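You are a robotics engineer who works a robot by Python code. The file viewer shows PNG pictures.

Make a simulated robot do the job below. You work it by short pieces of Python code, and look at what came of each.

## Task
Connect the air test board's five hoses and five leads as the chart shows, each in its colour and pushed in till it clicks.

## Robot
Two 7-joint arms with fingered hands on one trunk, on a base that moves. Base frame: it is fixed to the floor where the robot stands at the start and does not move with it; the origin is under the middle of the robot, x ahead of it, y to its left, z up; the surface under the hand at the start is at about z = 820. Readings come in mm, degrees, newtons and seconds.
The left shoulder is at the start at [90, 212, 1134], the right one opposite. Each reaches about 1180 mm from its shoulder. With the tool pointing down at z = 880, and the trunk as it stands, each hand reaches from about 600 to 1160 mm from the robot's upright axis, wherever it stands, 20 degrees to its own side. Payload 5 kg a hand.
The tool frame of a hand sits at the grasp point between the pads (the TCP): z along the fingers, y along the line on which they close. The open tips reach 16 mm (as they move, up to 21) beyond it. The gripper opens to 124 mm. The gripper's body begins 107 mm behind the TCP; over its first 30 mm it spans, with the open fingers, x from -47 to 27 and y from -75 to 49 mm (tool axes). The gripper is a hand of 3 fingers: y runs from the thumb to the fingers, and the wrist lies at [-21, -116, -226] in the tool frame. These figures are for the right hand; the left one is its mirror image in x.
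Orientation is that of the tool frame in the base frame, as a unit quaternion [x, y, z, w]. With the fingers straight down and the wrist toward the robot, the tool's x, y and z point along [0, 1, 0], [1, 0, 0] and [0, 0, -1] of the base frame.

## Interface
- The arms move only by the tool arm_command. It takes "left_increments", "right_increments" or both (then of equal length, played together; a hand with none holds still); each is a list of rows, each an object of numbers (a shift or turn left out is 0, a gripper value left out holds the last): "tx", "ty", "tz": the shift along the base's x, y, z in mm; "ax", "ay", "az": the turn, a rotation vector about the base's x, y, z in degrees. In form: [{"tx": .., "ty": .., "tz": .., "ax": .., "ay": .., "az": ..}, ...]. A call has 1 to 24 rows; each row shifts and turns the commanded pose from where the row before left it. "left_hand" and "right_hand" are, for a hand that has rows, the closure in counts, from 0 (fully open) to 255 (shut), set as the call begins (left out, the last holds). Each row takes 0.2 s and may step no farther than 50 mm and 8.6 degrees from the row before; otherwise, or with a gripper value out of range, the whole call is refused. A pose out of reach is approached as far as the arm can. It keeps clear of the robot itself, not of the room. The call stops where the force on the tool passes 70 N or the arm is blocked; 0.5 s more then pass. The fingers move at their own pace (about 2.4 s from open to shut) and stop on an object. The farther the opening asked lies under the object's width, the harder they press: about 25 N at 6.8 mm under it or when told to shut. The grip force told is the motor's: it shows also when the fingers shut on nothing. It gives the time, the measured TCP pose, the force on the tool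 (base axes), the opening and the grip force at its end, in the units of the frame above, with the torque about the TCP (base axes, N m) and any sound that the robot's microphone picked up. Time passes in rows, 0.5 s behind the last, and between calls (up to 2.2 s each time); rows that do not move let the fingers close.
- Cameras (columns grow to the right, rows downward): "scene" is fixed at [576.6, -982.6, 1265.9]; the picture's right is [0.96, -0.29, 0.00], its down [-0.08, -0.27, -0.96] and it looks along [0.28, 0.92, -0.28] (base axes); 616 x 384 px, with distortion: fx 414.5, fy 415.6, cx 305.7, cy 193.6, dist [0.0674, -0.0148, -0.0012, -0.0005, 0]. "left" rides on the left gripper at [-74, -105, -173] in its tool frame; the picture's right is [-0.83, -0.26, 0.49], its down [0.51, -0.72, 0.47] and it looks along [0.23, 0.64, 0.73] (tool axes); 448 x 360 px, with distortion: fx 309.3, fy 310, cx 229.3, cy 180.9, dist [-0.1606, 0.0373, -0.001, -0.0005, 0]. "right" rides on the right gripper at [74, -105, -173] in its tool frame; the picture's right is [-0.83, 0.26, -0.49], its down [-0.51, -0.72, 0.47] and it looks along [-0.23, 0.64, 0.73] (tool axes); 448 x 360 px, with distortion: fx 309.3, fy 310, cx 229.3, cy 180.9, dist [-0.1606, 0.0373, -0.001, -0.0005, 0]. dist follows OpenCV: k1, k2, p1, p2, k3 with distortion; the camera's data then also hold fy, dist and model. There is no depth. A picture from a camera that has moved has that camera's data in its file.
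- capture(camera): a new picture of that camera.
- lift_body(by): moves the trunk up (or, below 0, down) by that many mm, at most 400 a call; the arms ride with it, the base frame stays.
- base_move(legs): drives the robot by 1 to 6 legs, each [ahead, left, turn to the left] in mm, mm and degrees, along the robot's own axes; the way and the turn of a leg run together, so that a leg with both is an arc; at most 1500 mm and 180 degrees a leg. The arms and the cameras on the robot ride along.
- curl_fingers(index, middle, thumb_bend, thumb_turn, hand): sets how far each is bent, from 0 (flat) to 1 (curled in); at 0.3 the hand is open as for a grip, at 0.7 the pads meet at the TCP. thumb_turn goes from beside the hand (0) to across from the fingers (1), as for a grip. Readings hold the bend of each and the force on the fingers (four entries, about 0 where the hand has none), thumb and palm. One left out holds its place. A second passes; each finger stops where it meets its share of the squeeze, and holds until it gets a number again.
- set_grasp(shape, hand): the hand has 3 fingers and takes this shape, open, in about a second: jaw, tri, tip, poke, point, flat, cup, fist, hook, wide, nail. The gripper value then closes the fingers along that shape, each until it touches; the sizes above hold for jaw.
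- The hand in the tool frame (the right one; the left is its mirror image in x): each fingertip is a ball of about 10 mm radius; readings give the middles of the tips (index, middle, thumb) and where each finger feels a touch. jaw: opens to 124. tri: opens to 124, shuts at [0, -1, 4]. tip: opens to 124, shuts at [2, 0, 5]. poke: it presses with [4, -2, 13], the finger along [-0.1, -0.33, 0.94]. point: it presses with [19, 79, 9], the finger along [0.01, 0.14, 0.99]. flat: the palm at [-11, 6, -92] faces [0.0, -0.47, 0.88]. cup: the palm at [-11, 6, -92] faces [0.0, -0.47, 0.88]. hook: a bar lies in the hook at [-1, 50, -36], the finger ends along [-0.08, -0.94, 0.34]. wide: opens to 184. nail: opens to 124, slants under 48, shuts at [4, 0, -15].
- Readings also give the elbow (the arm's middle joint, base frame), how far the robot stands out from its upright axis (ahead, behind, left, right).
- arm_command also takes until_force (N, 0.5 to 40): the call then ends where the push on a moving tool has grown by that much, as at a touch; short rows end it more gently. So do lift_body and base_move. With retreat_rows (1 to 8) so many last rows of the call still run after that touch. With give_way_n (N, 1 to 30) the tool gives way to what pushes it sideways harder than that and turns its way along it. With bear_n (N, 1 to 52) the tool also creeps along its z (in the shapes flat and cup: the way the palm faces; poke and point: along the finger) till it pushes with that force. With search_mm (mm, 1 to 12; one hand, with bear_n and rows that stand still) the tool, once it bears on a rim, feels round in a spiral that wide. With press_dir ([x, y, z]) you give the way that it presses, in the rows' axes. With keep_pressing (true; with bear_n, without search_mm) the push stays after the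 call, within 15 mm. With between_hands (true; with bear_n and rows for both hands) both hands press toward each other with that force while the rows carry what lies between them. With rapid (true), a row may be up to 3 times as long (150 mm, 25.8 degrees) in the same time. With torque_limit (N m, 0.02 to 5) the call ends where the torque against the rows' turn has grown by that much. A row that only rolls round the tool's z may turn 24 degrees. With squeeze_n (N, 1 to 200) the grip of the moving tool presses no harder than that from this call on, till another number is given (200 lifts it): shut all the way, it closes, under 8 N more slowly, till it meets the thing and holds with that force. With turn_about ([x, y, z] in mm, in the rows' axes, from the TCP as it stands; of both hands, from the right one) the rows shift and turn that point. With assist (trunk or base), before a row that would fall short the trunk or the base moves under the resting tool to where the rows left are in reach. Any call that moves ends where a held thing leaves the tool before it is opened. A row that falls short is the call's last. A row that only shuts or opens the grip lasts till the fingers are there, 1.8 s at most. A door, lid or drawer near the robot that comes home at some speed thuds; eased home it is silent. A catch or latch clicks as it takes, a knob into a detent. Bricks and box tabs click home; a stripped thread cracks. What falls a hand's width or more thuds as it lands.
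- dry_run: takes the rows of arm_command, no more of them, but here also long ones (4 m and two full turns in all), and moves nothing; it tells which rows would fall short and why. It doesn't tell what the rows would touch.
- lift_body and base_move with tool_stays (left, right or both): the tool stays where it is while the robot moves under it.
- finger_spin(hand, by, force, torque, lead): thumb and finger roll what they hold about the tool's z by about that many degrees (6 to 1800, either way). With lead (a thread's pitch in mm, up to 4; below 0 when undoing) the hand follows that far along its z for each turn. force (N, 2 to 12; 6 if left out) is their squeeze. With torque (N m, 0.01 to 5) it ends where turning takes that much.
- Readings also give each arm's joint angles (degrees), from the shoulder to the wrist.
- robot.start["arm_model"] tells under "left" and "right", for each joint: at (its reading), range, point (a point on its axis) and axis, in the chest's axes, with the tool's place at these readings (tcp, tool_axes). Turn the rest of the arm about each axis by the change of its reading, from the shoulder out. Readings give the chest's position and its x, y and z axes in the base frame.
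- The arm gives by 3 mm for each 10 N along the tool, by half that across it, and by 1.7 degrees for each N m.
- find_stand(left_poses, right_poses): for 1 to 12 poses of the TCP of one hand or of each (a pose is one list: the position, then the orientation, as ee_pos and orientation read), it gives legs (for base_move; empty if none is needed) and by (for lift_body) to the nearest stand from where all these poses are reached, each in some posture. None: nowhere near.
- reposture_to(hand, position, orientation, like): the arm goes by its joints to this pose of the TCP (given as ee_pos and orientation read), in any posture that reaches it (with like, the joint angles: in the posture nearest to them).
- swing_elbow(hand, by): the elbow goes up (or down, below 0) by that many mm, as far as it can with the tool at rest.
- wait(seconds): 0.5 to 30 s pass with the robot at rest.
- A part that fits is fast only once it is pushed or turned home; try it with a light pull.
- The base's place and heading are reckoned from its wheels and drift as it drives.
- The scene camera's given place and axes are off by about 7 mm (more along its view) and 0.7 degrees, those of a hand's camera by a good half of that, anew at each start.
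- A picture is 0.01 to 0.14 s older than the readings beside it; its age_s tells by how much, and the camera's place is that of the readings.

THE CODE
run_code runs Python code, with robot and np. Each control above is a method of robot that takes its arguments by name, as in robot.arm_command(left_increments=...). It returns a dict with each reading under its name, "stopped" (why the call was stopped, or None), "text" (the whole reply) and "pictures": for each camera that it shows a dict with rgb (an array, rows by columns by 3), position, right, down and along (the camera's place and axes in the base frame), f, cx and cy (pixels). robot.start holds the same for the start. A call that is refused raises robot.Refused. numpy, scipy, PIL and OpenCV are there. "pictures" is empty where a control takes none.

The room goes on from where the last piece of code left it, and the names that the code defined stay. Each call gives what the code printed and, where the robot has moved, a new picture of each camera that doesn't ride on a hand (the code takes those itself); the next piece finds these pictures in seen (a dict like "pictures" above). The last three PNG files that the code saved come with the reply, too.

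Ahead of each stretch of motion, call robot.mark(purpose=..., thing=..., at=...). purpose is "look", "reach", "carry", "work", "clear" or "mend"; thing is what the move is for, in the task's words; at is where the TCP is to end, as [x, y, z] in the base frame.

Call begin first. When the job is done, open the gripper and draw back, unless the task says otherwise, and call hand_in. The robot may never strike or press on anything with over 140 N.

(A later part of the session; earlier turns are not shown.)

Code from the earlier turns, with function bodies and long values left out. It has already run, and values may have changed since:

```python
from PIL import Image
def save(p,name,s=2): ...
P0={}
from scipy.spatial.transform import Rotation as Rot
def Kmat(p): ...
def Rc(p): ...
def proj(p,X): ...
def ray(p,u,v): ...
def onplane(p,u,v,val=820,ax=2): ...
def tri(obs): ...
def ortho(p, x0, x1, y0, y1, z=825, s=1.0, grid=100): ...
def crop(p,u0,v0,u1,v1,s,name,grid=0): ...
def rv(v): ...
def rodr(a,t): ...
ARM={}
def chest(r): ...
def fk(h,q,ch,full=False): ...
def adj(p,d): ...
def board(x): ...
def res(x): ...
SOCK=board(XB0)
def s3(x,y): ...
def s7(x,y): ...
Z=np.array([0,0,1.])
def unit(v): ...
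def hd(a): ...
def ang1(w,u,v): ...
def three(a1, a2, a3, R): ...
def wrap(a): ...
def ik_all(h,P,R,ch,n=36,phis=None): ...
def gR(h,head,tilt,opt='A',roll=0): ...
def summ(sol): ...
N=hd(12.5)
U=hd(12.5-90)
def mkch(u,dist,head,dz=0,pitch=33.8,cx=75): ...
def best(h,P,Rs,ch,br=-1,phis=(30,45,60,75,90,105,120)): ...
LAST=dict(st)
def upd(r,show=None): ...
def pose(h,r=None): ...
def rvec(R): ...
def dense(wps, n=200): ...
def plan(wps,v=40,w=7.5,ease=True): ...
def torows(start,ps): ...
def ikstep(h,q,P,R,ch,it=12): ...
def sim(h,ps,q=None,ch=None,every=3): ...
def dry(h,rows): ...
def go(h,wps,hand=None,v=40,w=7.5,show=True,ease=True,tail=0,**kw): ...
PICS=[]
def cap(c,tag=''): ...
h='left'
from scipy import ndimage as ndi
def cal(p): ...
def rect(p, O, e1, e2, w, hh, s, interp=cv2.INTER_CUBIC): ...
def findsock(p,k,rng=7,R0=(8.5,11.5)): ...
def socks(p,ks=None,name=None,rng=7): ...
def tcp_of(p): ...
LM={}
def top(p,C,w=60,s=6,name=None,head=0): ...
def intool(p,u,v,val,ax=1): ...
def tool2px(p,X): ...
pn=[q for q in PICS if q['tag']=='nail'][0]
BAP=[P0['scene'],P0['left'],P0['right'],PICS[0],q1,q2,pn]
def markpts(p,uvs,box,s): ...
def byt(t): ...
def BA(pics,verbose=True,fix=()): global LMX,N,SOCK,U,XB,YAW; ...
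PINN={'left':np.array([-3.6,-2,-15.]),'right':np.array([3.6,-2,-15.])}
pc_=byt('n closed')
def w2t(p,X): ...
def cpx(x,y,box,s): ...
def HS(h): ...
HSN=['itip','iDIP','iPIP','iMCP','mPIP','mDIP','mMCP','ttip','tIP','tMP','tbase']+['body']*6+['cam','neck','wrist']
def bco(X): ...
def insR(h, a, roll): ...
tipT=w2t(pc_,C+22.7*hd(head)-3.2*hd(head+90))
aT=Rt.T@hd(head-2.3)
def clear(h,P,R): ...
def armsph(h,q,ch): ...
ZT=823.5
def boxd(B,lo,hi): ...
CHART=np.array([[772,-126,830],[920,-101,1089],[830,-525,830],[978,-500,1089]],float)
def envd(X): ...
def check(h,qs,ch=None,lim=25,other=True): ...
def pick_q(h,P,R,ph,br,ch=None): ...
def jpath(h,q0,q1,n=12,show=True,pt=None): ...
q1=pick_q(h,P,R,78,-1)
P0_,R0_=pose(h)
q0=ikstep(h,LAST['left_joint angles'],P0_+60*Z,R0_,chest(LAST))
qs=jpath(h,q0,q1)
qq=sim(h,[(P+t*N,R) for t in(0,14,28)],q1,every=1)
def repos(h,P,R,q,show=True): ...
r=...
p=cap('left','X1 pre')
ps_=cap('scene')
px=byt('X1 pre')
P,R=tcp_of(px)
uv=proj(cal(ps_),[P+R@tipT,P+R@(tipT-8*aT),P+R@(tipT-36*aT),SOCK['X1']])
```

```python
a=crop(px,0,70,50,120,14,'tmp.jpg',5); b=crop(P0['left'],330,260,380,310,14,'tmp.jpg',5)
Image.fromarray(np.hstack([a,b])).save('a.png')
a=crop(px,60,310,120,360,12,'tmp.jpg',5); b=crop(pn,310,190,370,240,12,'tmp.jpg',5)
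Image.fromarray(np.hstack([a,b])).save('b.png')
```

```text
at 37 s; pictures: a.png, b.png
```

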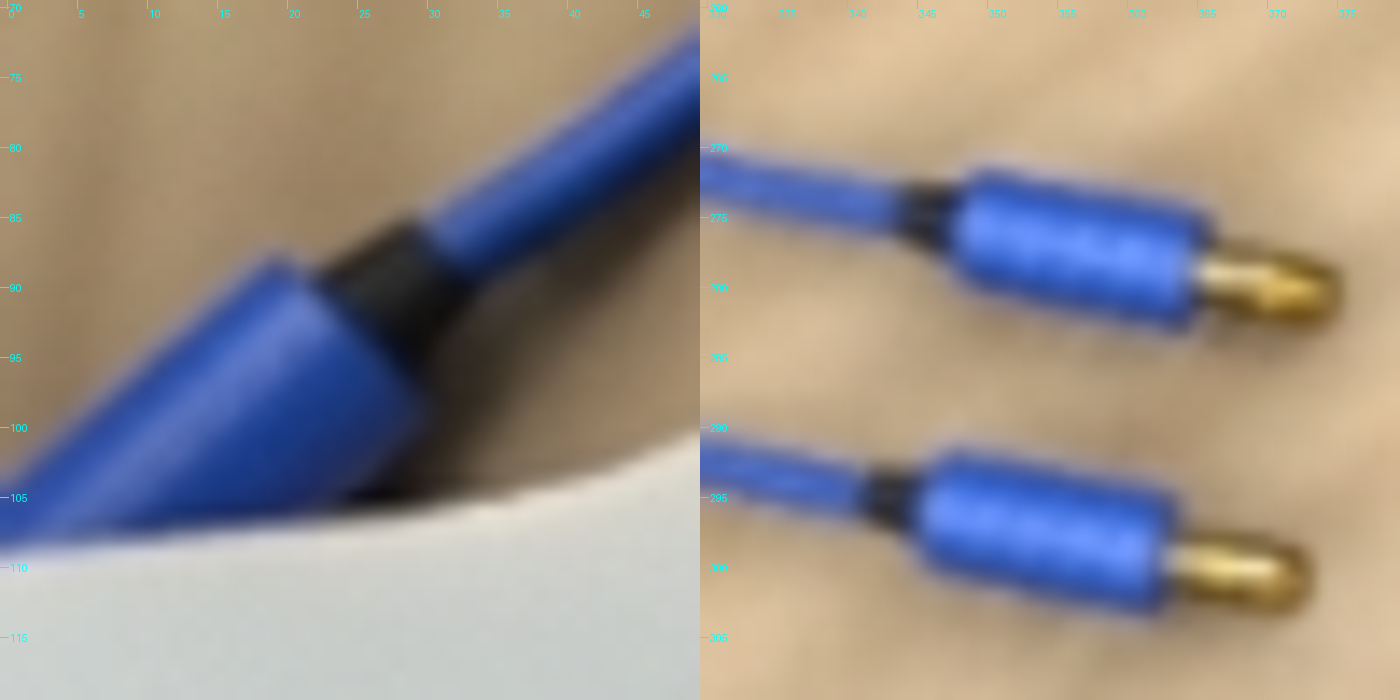

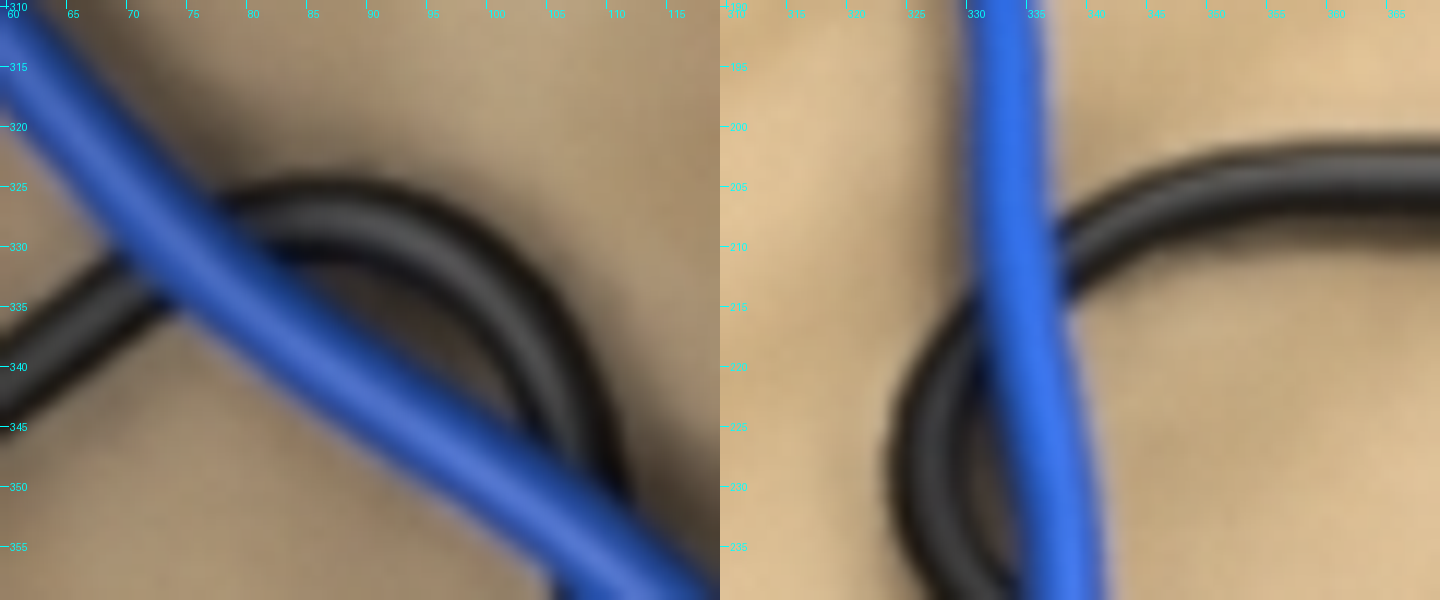

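```python
print(tri([(cal(px),24.6,93.6),(cal(P0['left']),345.9,295.8)]))
print(tri([(cal(px),31.3,87.2),(cal(P0['left']),341.3,294.9)]))
def hp(p,O,w,hh):
    im=rect(cal(p),O,U,N,w,hh,2).astype(float).mean(2); return ndi.gaussian_filter(im,(1.5,6))-ndi.gaussian_filter(im,(14,6))
O=SOCK['X3']*[1,1,0]-135*U-36*N
ims=[]
for q,nm in((P0['left'],'start'),(PICS[0],'pre'),(pn,'nail')):
    for u_,n_ in((-235,-45),(-150,-40),(-50,-40)):
        O=SOCK['X3']*[1,1,0]+u_*U+n_*N
        sc_=[(np.corrcoef(hp(px,O+z*Z,18,22).ravel(),hp(q,O+z*Z,18,22).ravel())[0,1],z) for z in np.arange(812,834,.5)]
        print(nm,u_,np.round(max(sc_),2))
O=SOCK['X3']*[1,1,0]-130*U-120*N+821*Z
Image.fromarray(np.vstack([np.hstack([rect(cal(q),O,U,N,200,130,2) for q in qq]) for qq in((px,P0['left']),(PICS[0],pn))])).save('a.png')
```

```text
(array([604.52125719, 557.13781699, 827.93291047]), [array([ 0.3, -0.4]), array([0.3, 0. ])])
(array([609.39198059, 563.79782457, 828.12075413]), [array([-0.,  0.]), array([-0., -0.])])
start -235 [1.000e-01 8.205e+02]
start -150 [2.000e-01 8.335e+02]
start -50 [6.10e-01 8.22e+02]
pre -235 [4.40e-01 8.28e+02]
pre -150 [1.000e-01 8.235e+02]
pre -50 [4.000e-02 8.155e+02]
nail -235 [5.00e-02 8.18e+02]
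nail -150 [2.500e-01 8.255e+02]
nail -50 [6.300e-01 8.205e+02]
at 37 s; pictures: a.png
```

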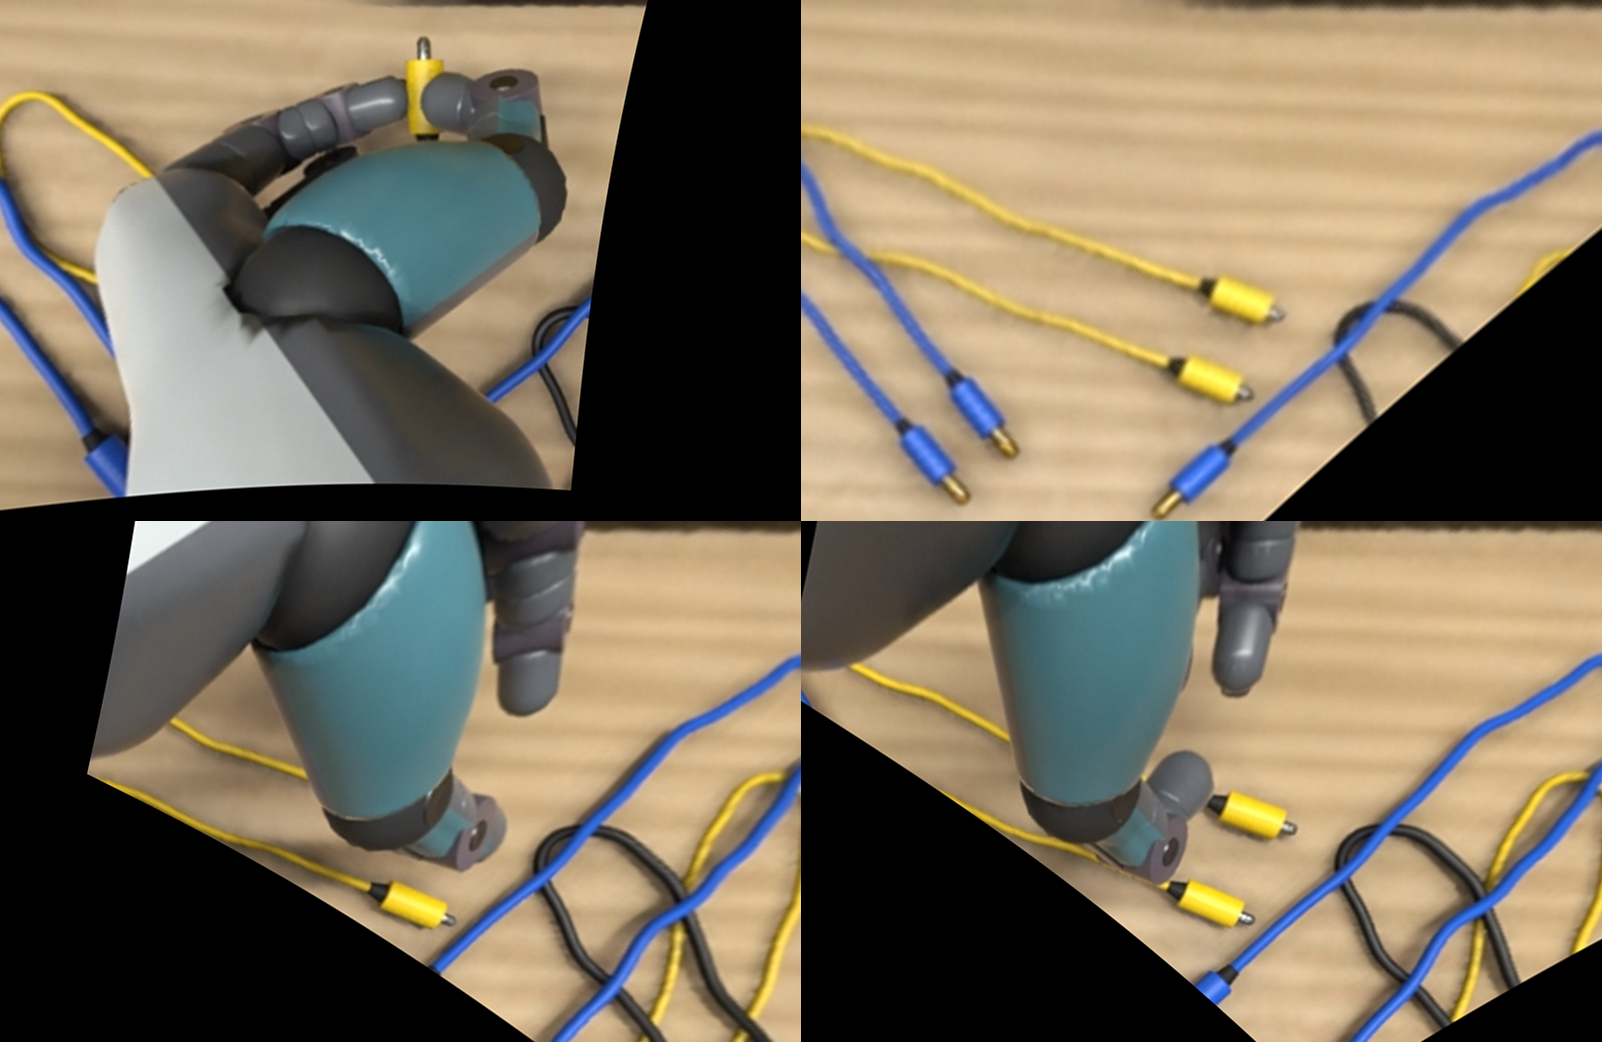

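```python
LM['B1b']=[(px,24.6,93.6),(P0['left'],345.9,295.8)]
LM['Y1b']=LM['Y1b'][1:]
BA(BAP); ZP=828.; ZT=821.
def inhand(pcl,tip,back,z=None):
    z=ZP if z is None else z
    T=onplane(cal(pcl),*tip,z); B=onplane(cal(pcl),*back,z); return w2t(pcl,T),tcp_of(pcl)[1].T@unit(T-B),np.linalg.norm(T-B)
tipT,aT,L_=inhand(pc_,(263.3,228.4),(206.6,237.8)); print(tipT,aT,L_)
def retip(p,tipT,uv):
    P,R=tcp_of(p); pc=cal(p); o=R.T@(pc['position']-P); d=R.T@ray(pc,*uv); return o+d*((tipT-o)@d)
tipT=retip(px,tipT,(263.6,227.5)); print(tipT)
def serr(p,k,tipT):
    P,R=tcp_of(p); pc=cal(p); S=SOCK[k].copy()
    if k in p.get('so',{}):
        d=ray(pc,*p['so'][k]); S=pc['position']+d*((S-pc['position'])@d)
    return (P+R@tipT-S)@np.c_[U,N,Z]
e=serr(px,'X1',tipT); print('err u,n,z',e)
def vec(u=0,n=0,z=0): v=u*U+n*N+z*Z; return dict(tx=float(v[0]),ty=float(v[1]),tz=float(v[2]))
robot.mark(purpose='work',thing='yellow lead into HUB X1',at=list(map(float,pose(h)[0]+29*N)))
rows=[vec(-e[0]/2,(-e[1]-4)/3,-e[2]/2),vec(-e[0]/2,(-e[1]-4)/3,-e[2]/2),vec(0,(-e[1]-4)/3,0)]+[vec(0,1.5,0)]*10
r=upd(robot.arm_command(left_increments=rows,until_force=6),h)
p=cap('left','X1 in'); crop(p,190,190,300,280,9,'a.png',10); print(serr(p,'X1',tipT),np.array(r['left_force'])@np.c_[U,N,Z])
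ps_=cap('scene'); crop(ps_,240,165,290,200,20,'b.png',10)
```

```text
cost 21.1 n 231 board [ 868.47  334.19   12.67  882.21  981.95 1081.62] sd [0.6  0.57 0.13 1.05 0.96 0.91]
{'OUT': -249.4, 'IN': -94.8, 'A1': -40.1, 'B1': 9.8, 'A2': 63.4, 'B2': 114.6, 'COIL': 174.5, 'PR': -314.4, 'S1': -249.4, 'S2': -179.5, 'PF': -114.8, 'CR': 94.6, 'S3': 159.6, 'S4': 229.5, 'CF': 294.1, 'X1': -109.8, 'X2': -54.9, 'X3': 0.0, 'X4': 54.9, 'X5': 109.7}
[[-4.11  3.59 -0.08 -0.05  0.63 -0.41]
 [-2.86  3.55  6.16  0.35  0.24 -0.13]
 [-0.25  1.58 -2.37 -0.    0.02  0.41]]
sd [[3.41 2.78 4.35 0.12 0.14 0.17]
 [0.49 0.58 0.91 0.08 0.09 0.11]
 [1.45 1.54 1.96 0.15 0.16 0.15]]
pic [[-0.    0.   -0.   -0.    0.   -0.  ]
 [ 0.06  0.17 -0.11  0.03 -0.03  0.01]
 [-0.01  0.08 -0.04 -0.    0.    0.04]
 [-0.15 -0.47 -0.55  0.01  0.04 -0.03]
 [-0.09 -0.81  0.2  -0.06  0.02 -0.02]
 [ 0.22  0.2   0.15  0.02 -0.05 -0.01]
 [-0.12  0.21 -0.02  0.02  0.03  0.06]
 [-0.13  0.3   0.46 -0.03  0.01 -0.03]]
{'Y1b': [661.4, 418.7, 830.5], 'Ga': [743.2, 136.0, 828.8], 'B1b': [604.1, 557.1, 827.4]}
tips [[0.9, 1.0], [0.7, -1.1], [-0.1, 0.9], [-1.0, 1.4], [0.5, 1.5]]
[-24.0261148   -4.98071169   1.08673771] [-0.85704205 -0.07778678  0.50934089] 36.747712884068946
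[-24.46416833  -4.5776584    0.96661466]
err u,n,z [ -1.29277755 -21.24666532  -1.72275305]
t 40.4 stop stopped in row 11 (left hand): the force on the tool changed by as much as was asked; the commanded pose now lies on the row's line, as far along as the tool got P [827.5, 433.7, 871.3] F [-3.6, -1.9, -1.5] M [0.0, 0.02, -0.02] open 3.8 grip 20.2
   q [95.7, 58.5, -57.9, 100.4, 49.5, -97.3, 154.9] elb [341.6, 604.1, 1020.6] tips [[-6.6, 12.3, -13.0], [13.0, -2.7, -71.8], [-4.2, -15.0, -15.6]] ff [18.8, 0.1, 0.0, 0.0, 18.3, 0.0]
    ["left joints allow a turn about the tool's z of: [360.0, -30.0]", "stopped in row 11 (left hand): the force on the tool changed by as much as was asked; the commanded pose now lies on the row's line, as far along as the tool got"]
[ 1.61987468  2.27658835 -0.97985673] [ 1.06404777 -3.92909689 -1.5       ]
at 40 s; pictures: scene, a.png, b.png
```

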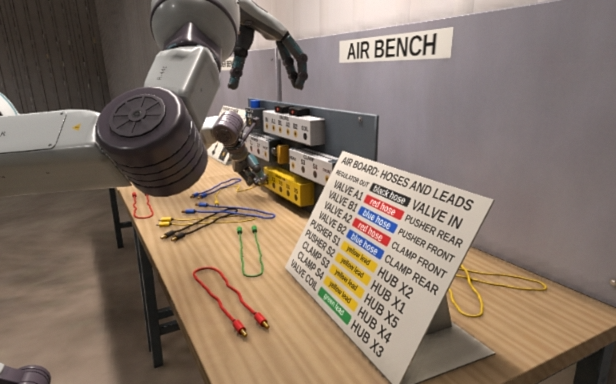

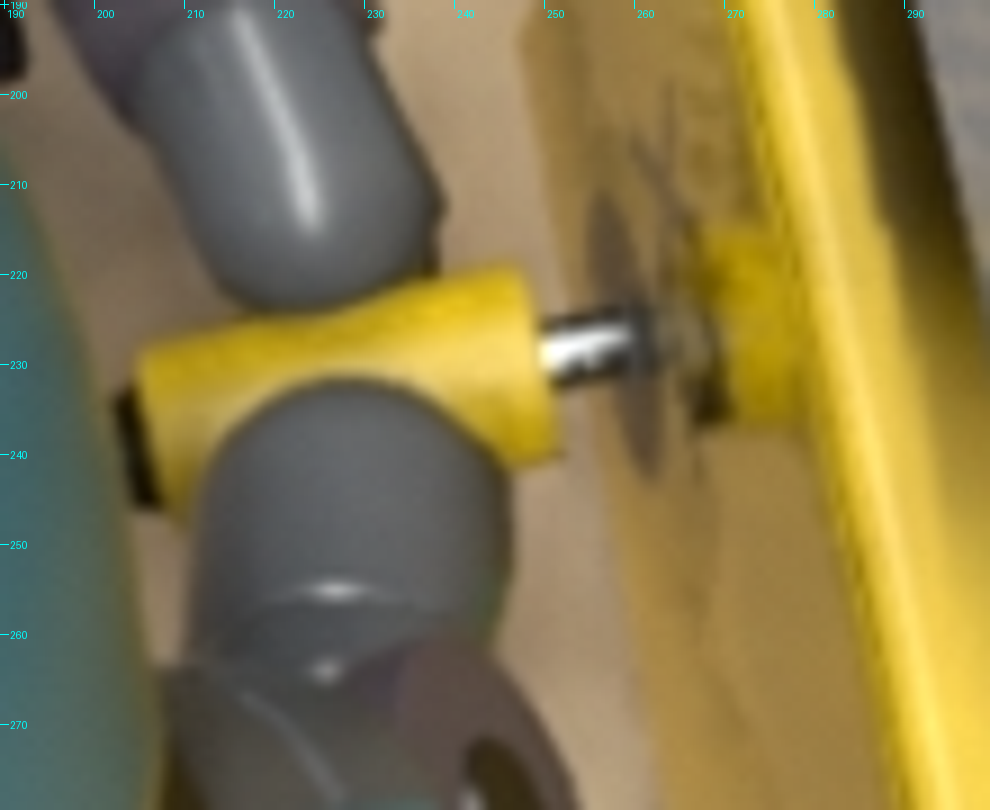

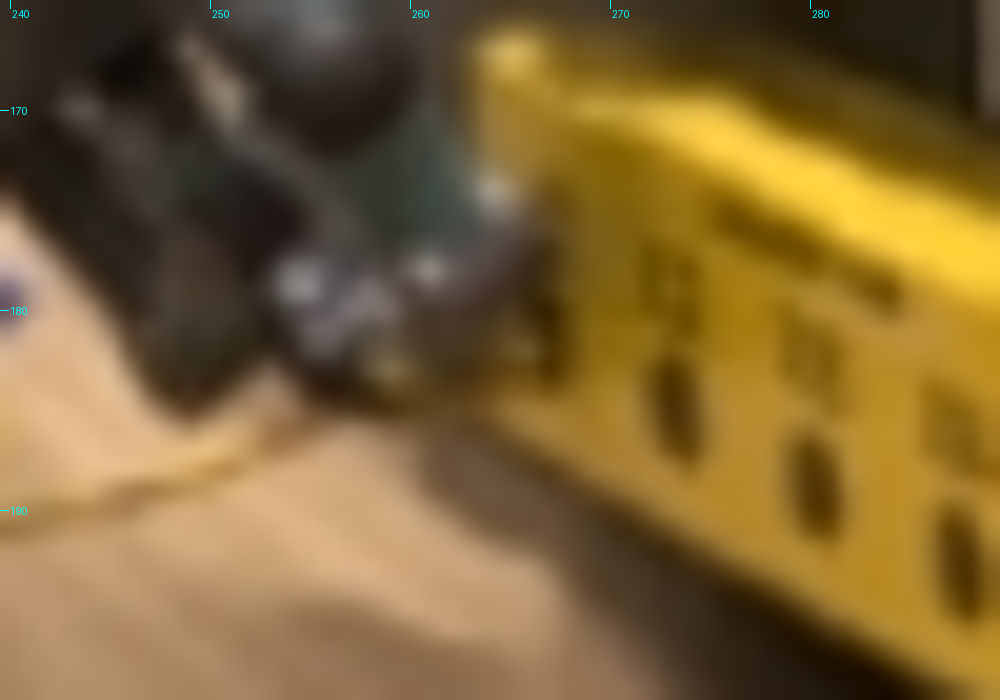

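```python
def Fb(h,r=None): return (np.array((r or LAST)[h+'_force'])@np.c_[U,N,Z]).round(1)
r=upd(robot.arm_command(left_increments=[{'tx':0.}]*6,bear_n=13,press_dir=list(map(float,N))),h)
p=cap('left','X1 in2'); crop(p,190,190,300,280,9,'a.png',10); print(serr(p,'X1',tipT),Fb(h))
```

```text
t 41.9 stop None P [830.5, 434.2, 870.6] F [-9.9, -3.7, -0.6] M [0.07, -0.1, 0.01] open 3.8 grip 19.8
   q [95.8, 58.3, -57.9, 99.9, 49.3, -97.3, 154.6] elb [344.4, 601.7, 1020.2] tips [[-7.6, 11.6, -14.3], [13.0, -2.7, -71.8], [-2.3, -16.0, -16.7]] ff [18.8, 0.0, 0.0, 0.0, 18.8, 0.0]
    ["left joints allow a turn about the tool's z of: [360.0, -30.0]"]
[1.93547056 4.90392481 0.01841432] [  1.4 -10.5  -0.6]
at 42 s; pictures: scene, a.png
```

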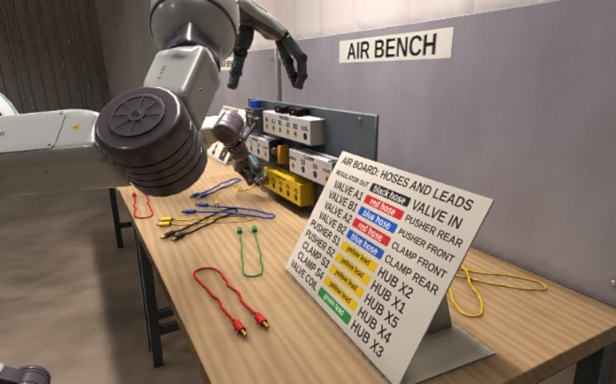

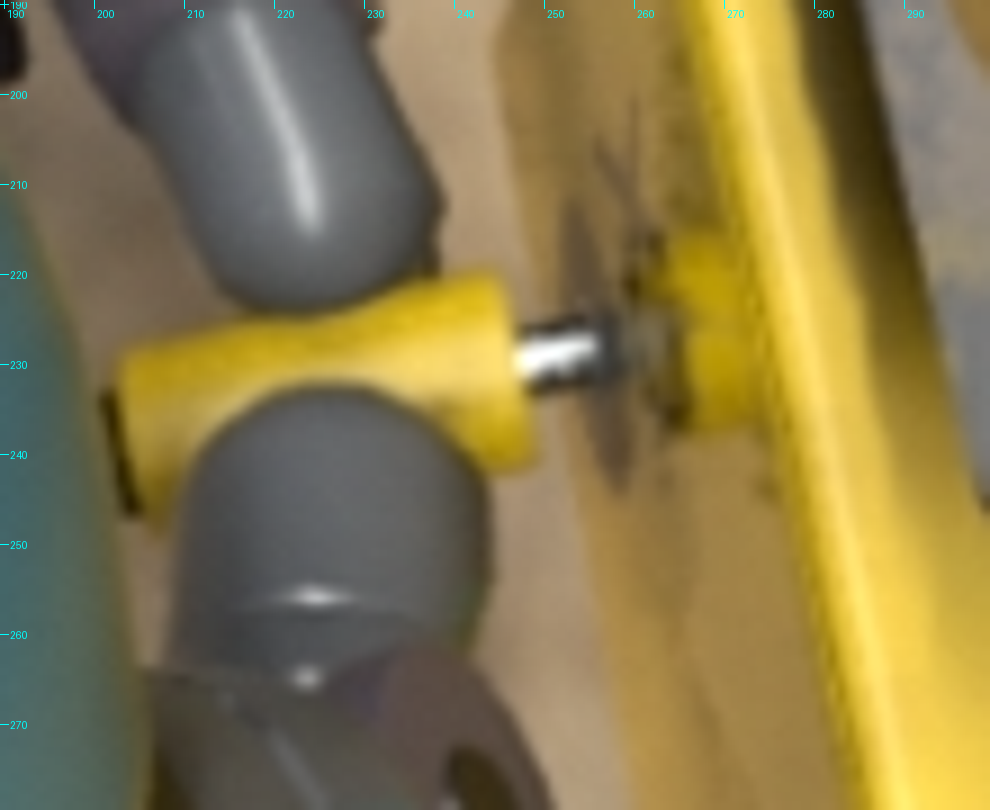

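```python
r=upd(robot.arm_command(left_increments=[{'tx':0.}]*6,bear_n=20,press_dir=list(map(float,N))),h)
p=cap('left','X1 in3'); crop(p,190,190,300,280,9,'a.png',10); print(serr(p,'X1',tipT),Fb(h))
```

```text
t 43.5 stop None P [834.1, 435.8, 872.7] F [-9.5, -4.5, 1.3] M [0.06, -0.1, 0.01] open 4.1 grip 19.2
   q [96.0, 57.9, -57.8, 99.1, 49.1, -97.1, 154.1] elb [347.1, 602.0, 1021.7] tips [[-7.6, 11.6, -14.3], [13.0, -2.7, -71.8], [-3.3, -15.3, -15.7]] ff [19.1, 0.0, 0.0, 0.1, 20.4, 0.1]
    ["left joints allow a turn about the tool's z of: [360.0, -30.0]"]
[1.5653239  9.49631221 1.61633346] [  2.3 -10.3   1.3]
at 43 s; pictures: scene, a.png
```

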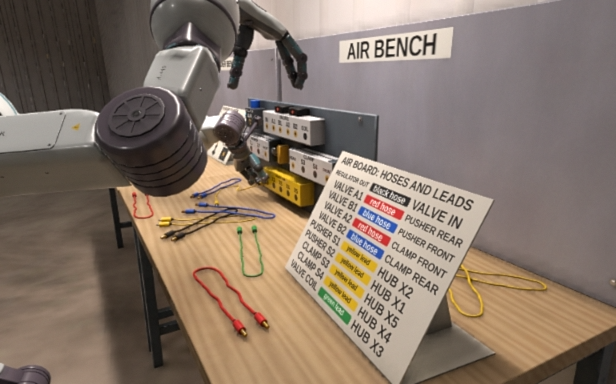

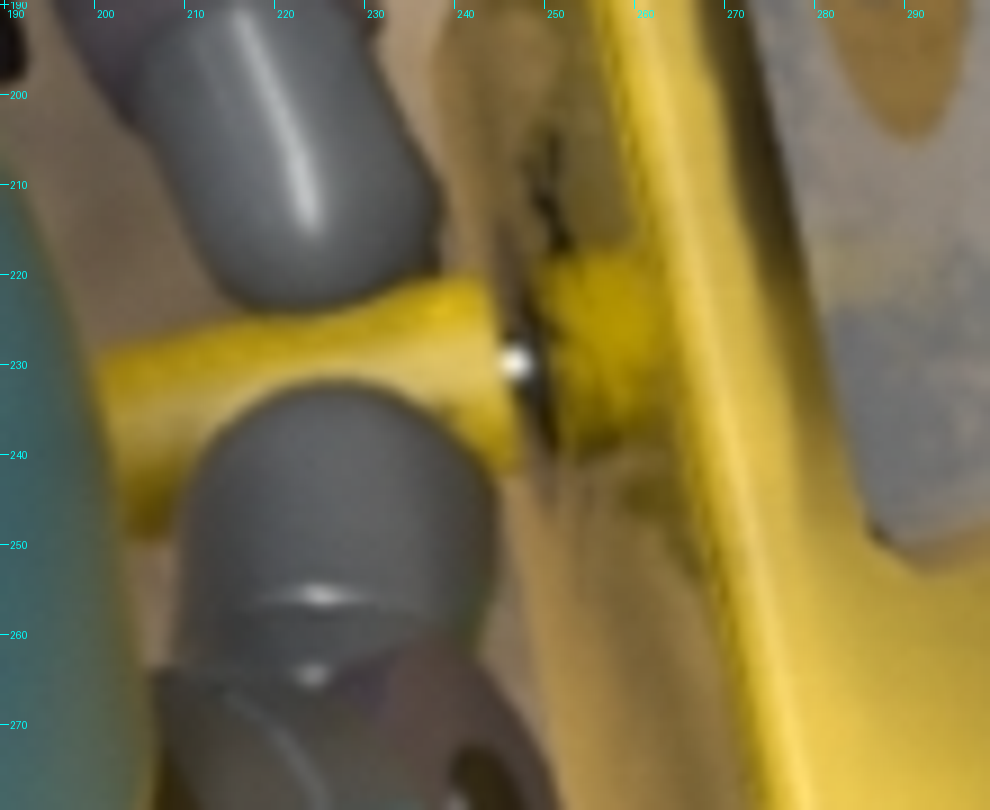

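```python
r=upd(robot.arm_command(left_increments=[{'tx':0.}]*6,bear_n=20,press_dir=list(map(float,N))),h)
p=cap('left','X1 in4'); crop(p,190,190,300,280,9,'a.png',10); print(serr(p,'X1',tipT),Fb(h))
```

```text
t 45.1 stop None P [837.3, 437.5, 873.2] F [-10.0, -4.4, 3.0] M [0.02, -0.09, -0.03] open 4.7 grip 20.2
   q [96.1, 57.6, -57.8, 98.4, 48.9, -97.0, 153.7] elb [350.5, 597.3, 1020.0] tips [[-7.6, 11.6, -14.3], [13.0, -2.7, -71.8], [-3.3, -15.3, -15.7]] ff [20.4, 0.0, 0.0, 0.1, 22.3, 0.0]
    ["left joints allow a turn about the tool's z of: [360.0, -40.0]", 'heard: snap']
[ 0.59399252 12.66427545  2.47577044] [  2.1 -10.7   3. ]
at 45 s; pictures: scene, a.png
```

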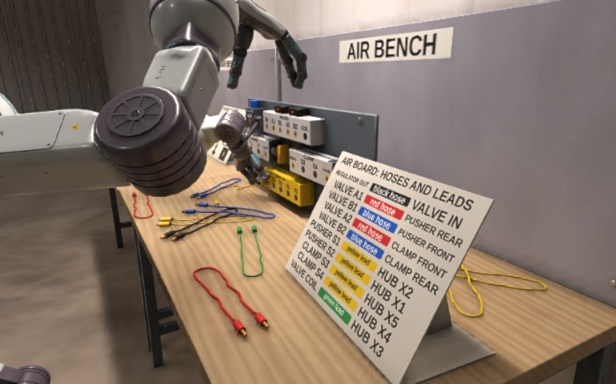

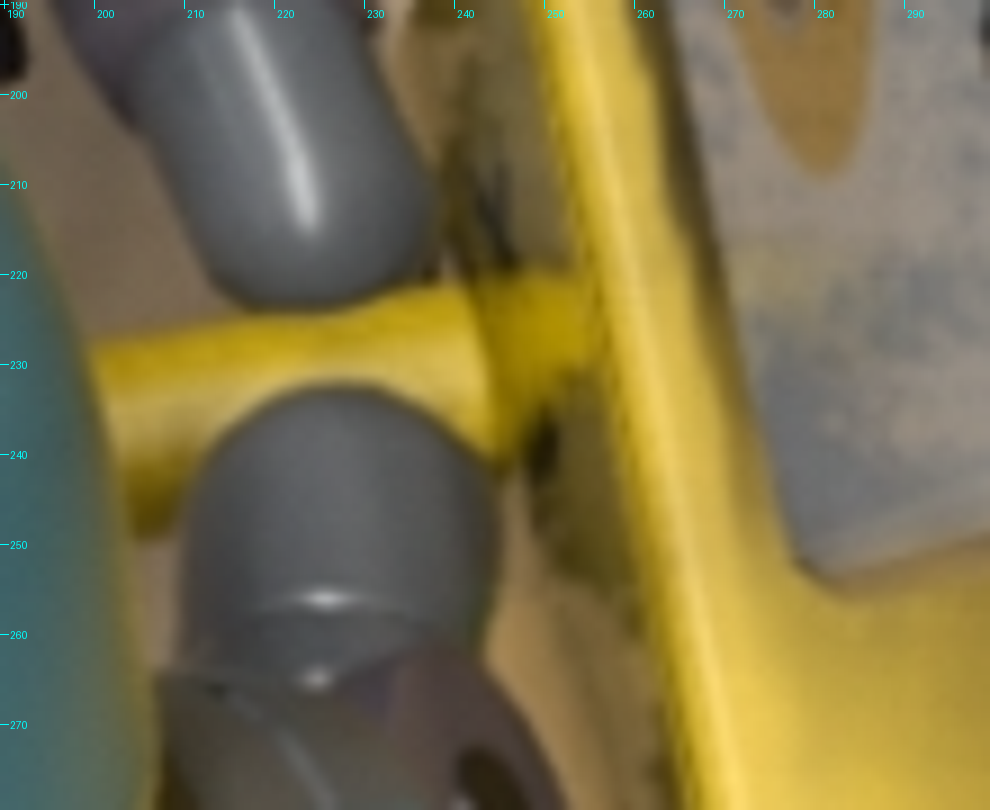

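```python
r=upd(robot.arm_command(left_increments=[vec(0,-1.5,0.3)]*3+[{'tx':0.}]*2),h)
p=cap('left','X1 pull'); crop(p,190,190,300,280,9,'a.png',10); print(serr(p,'X1',tipT),Fb(h))
```

```text
t 46.2 stop None P [837.3, 437.5, 873.3] F [-2.1, -1.4, 2.8] M [0.0, -0.02, -0.02] open 4.6 grip 20.1
   q [96.1, 57.6, -57.6, 98.6, 49.0, -97.2, 153.8] elb [350.5, 597.3, 1020.0] tips [[-7.1, 11.9, -13.5], [13.0, -2.7, -71.8], [-3.3, -15.3, -15.7]] ff [20.5, 0.1, 0.0, 0.0, 20.7, 0.0]
    ["left joints allow a turn about the tool's z of: [360.0, -30.0]"]
[-0.15776519 12.70621321  2.52351159] [ 0.9 -2.4  2.8]
at 46 s; pictures: scene, a.png
```

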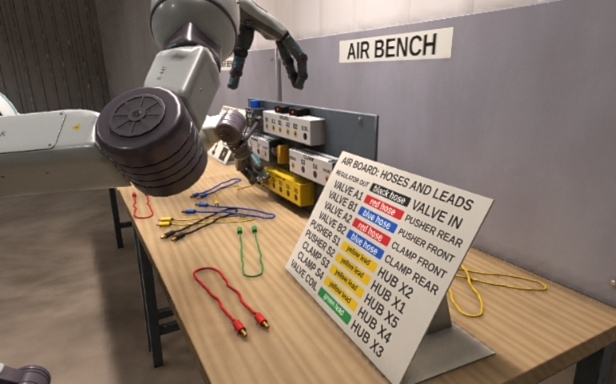

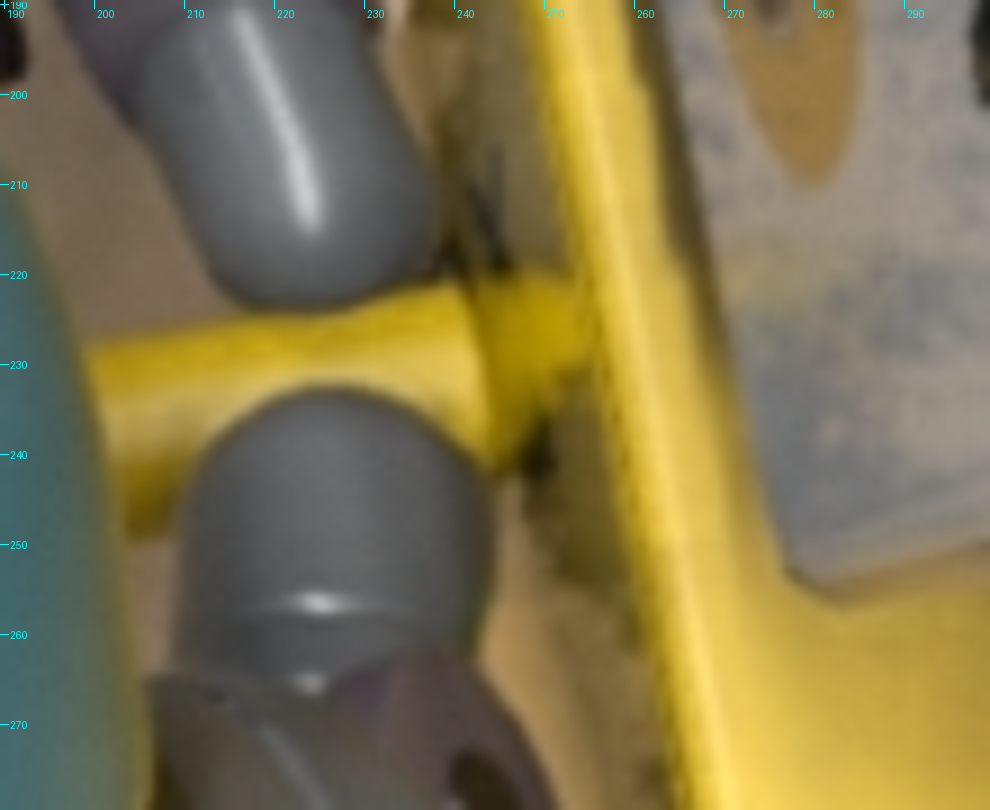

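```python
r=upd(robot.arm_command(left_increments=[vec(0,-1.75,0.3)]*2+[{'tx':0.}]*2),h)
p=cap('left','X1 pull'); crop(p,190,190,300,280,9,'a.png',10); print(serr(p,'X1',tipT),Fb(h))
```

```text
t 47.1 stop None P [836.1, 437.1, 872.1] F [6.1, 1.2, 2.5] M [-0.02, 0.05, -0.04] open 4.4 grip 19.5
   q [95.9, 57.8, -57.5, 99.0, 49.0, -97.3, 154.0] elb [346.0, 599.3, 1018.5] tips [[-7.1, 11.9, -13.5], [13.0, -2.7, -71.8], [-3.3, -15.3, -15.7]] ff [17.5, 0.0, 0.0, 0.0, 18.4, 0.1]
    ["left joints allow a turn about the tool's z of: [360.0, -30.0]"]
[ 1.33130993 11.41488511  1.42993656] [0.2 6.2 2.5]
at 47 s; pictures: scene, a.png
```

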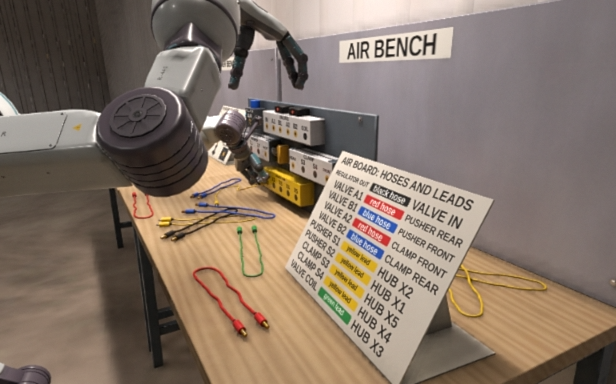

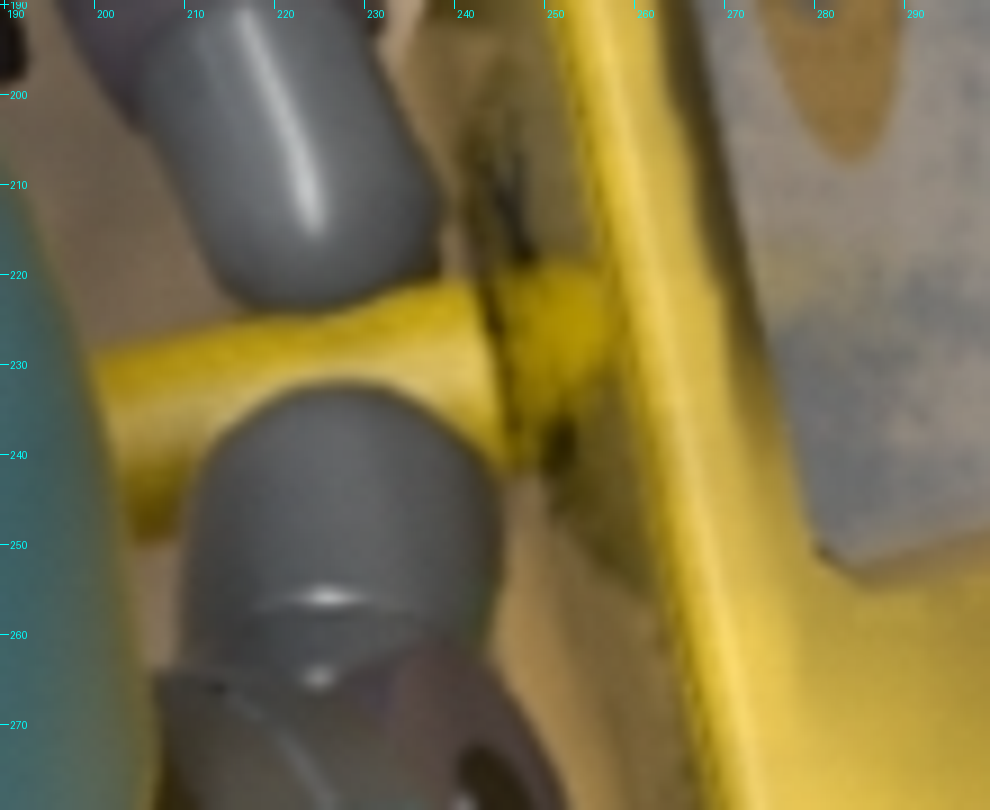

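```python
r=upd(robot.arm_command(left_increments=[vec(0,2.2,0)]*2+[{'tx':0.}]*1),h)
p=cap('left','X1 rest'); a=crop(p,190,190,300,280,7,'tmp.jpg',10); print(Fb(h))
P,R=pose(h)
robot.mark(purpose='clear',thing='yellow lead in HUB X1',at=list(map(float,P-45*N+55*Z)))
r=upd(robot.arm_command(left_increments=[vec(0,-1.5,0),{'tx':0.}],left_hand=208),h)
up=-R[:,2]; P,R=pose(h)
r=go(h,[(P+12*up-6*N,R),(P+45*up-25*N+15*Z,R)],v=25)
p=cap('left','X1 off'); b=crop(p,190,190,300,280,7,'tmp.jpg',10); Image.fromarray(np.hstack([a,b])).save('a.png'); save(p,'left.png',2)
ps_=cap('scene'); crop(ps_,190,140,310,225,10,'b.png',10)
```

```text
t 48.0 stop None P [838.4, 436.7, 874.0] F [-2.3, -1.0, 1.9] M [0.05, -0.08, -0.04] open 4.0 grip 19.6
   q [96.0, 57.5, -57.5, 98.6, 48.9, -97.3, 153.7] elb [349.3, 598.8, 1020.2] tips [[-5.9, 11.8, -14.2], [13.0, -2.7, -71.8], [-1.1, -14.6, -16.1]] ff [20.7, 0.1, 0.0, 0.0, 20.4, 0.1]
    ["left joints allow a turn about the tool's z of: [360.0, -30.0]"]
[ 0.5 -2.5  1.9]
t 48.9 stop None P [838.1, 438.0, 873.4] F [0.6, 0.9, -0.3] M [0.0, 0.02, 0.0] open 8.5 grip 0.0
   q [95.9, 57.6, -57.4, 98.6, 49.0, -97.3, 153.7] elb [350.1, 597.6, 1017.7] tips [[-4.8, 13.8, -14.4], [13.0, -2.7, -71.8], [-1.8, -18.0, -16.0]] ff [0.1, 0.0, 0.0, 0.0, 0.3, 0.1]
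    ["left joints allow a turn about the tool's z of: [360.0, -30.0]"]
t 50.3 stop None P [786.5, 440.8, 923.5] F [-0.1, -0.4, 0.1] M [0.01, 0.0, -0.02] open 24.1 grip 0.1
   q [97.3, 62.9, -55.3, 107.1, 53.4, -102.0, 155.7] elb [317.2, 621.4, 1043.9] tips [[-4.3, 22.1, -13.6], [13.3, -5.3, -56.0], [-3.3, -22.8, -16.5]] ff [0.0, 0.0, 0.0, 0.0, 0.0, 0.1]
    ["left joints allow a turn about the tool's z of: [130.0, -30.0]"]
at 50 s; pictures: scene, a.png, left.png, b.png
```

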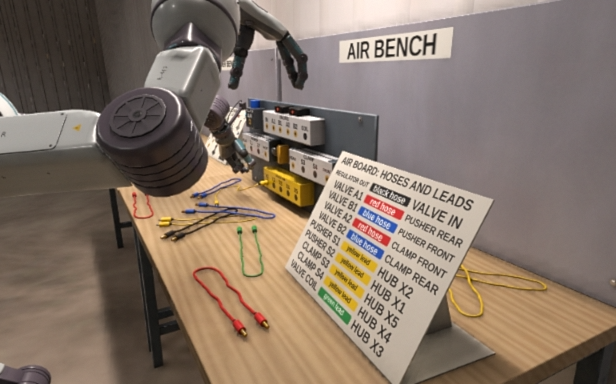

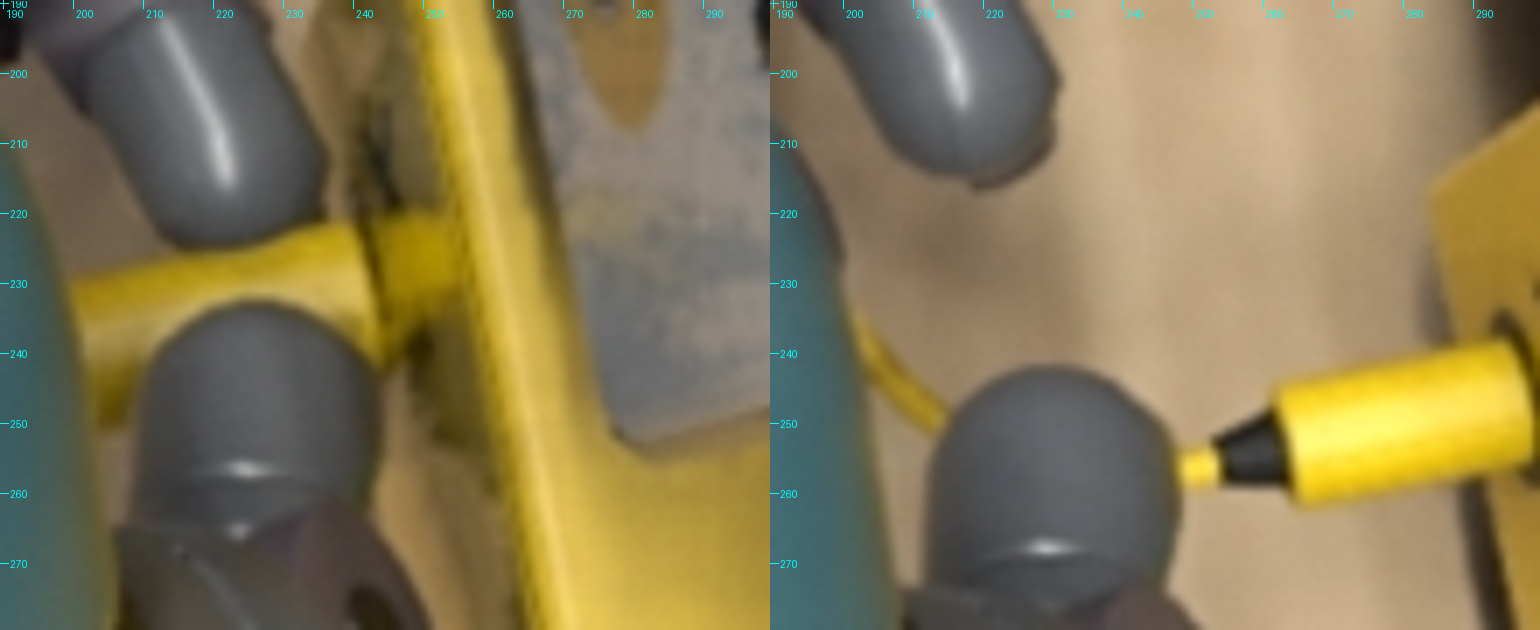

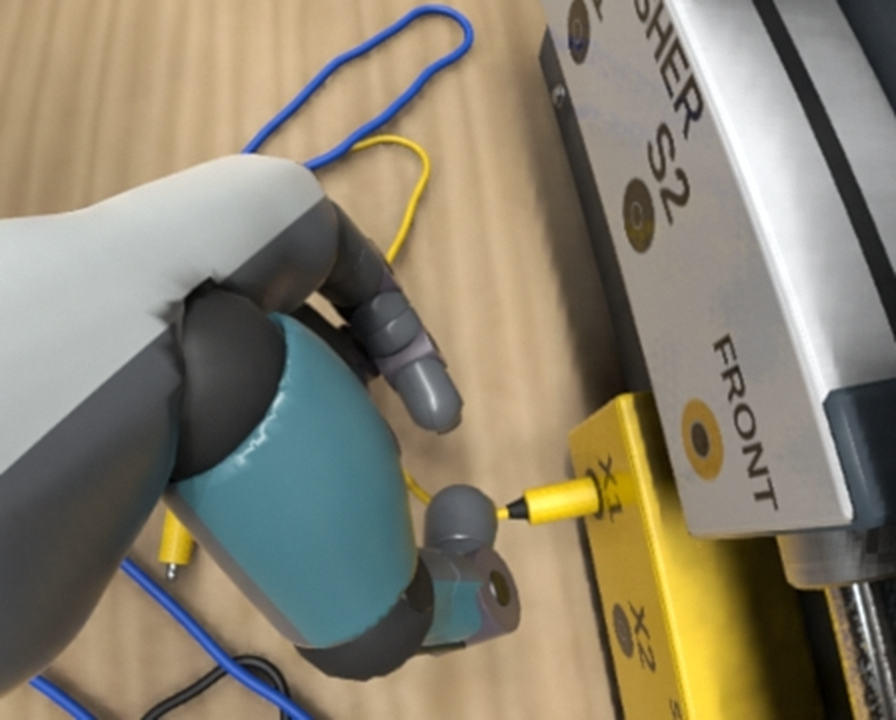

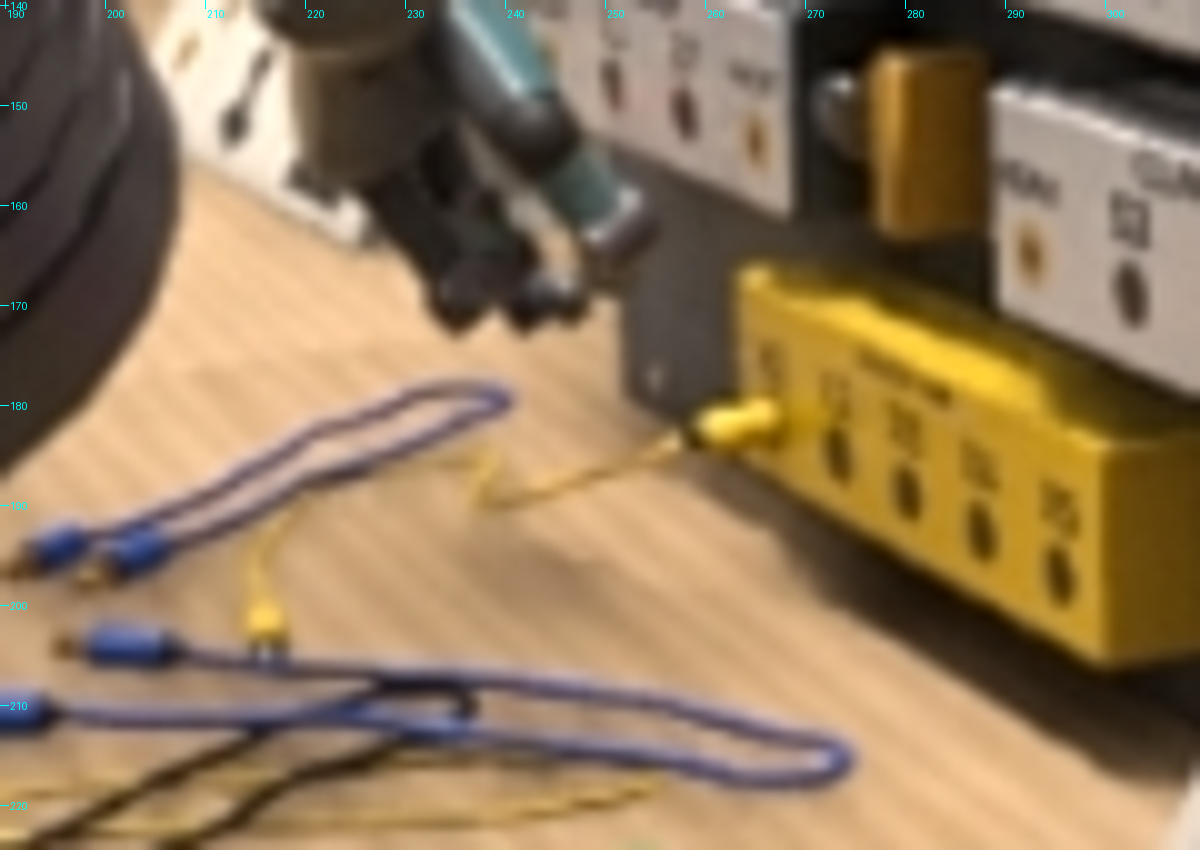

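```python
def margin(h,q): A=ARM[h]; return float(min((q-A['rng'][:,0]).min(),(A['rng'][:,1]-q).min()))
def choose(h,P,R,br=None,qref=None,ch=None,top=1,phs=np.arange(20,151,5),wq=0.06):
    ch=ch or chest(LAST); qref=np.array(LAST[h+'_joint angles'] if qref is None else qref); out=[]
    for ph,q,m,E in ik_all(h,P,R,ch,phis=phs):
        if br and np.sign(q[5])!=br: continue
        X,r_,nm=armsph(h,q,ch); D=envd(X[-8:]); c=min((d-r_[-8:]).min() for d in D.values())
        if c<35: continue
        sc=min(m,25)+0.1*min(c,100)-wq*np.linalg.norm(q-qref)-(15 if abs(q[5])<20 else 0)
        out.append((sc,ph,q,m,c,E))
    out.sort(key=lambda s:-s[0])
    for s in out[:top]: print('  ph',s[1],s[2].round(0),'m',round(s[3]),'clear',round(s[4]),'elb',s[5].round(0))
    return out[0][2] if out else None
def grip_pose(h,C,head,tilt=33,roll=0,back=4.5):
    R=gR(h,head,tilt,'A',roll); return C-back*hd(head)+3.0*Z-R@PINN[h],R
def pre_pose(h,C,head,tilt=33,roll=0):
    G,R=grip_pose(h,C,head,tilt,roll); return G+38*Z-28*hd(head),R
po=byt('X1 off'); C=np.array([660,418,ZP]); top(po,C,w=50,s=6,head=-99,name='a.png')
head=-97
P,R=pre_pose(h,C,head); q1=choose(h,P,R,-1,top=3); print(check(h,jpath(h,LAST['left_joint angles'],q1)))
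```

```text
ph 70 [ 37.  69.   3. 104.  97. -60.  12.] m 40 clear 109 elb [134. 658. 964.]
  ph 95 [ 71.  87. -48. 104. 116. -40.   4.] m 40 clear 155 elb [ 140.  688. 1108.]
  ph 75 [ 36.  73.   0. 104. 100. -55.  11.] m 40 clear 118 elb [132. 668. 992.]
pinch path [[781, 443, 938], [773, 429, 915], [764, 417, 897], [752, 407, 884], [740, 400, 874], [728, 396, 867], [716, 395, 863], [704, 398, 861], [693, 403, 860], [684, 411, 861], [675, 422, 863], [669, 435, 865], [664, 450, 869]]
{('table', 'iDIP'): (17, 7), ('table', 'mPIP'): (15, 7), ('table', 'iPIP'): (24, 6), ('table', 'itip'): (24, 7)}
at 50 s; pictures: a.png
```

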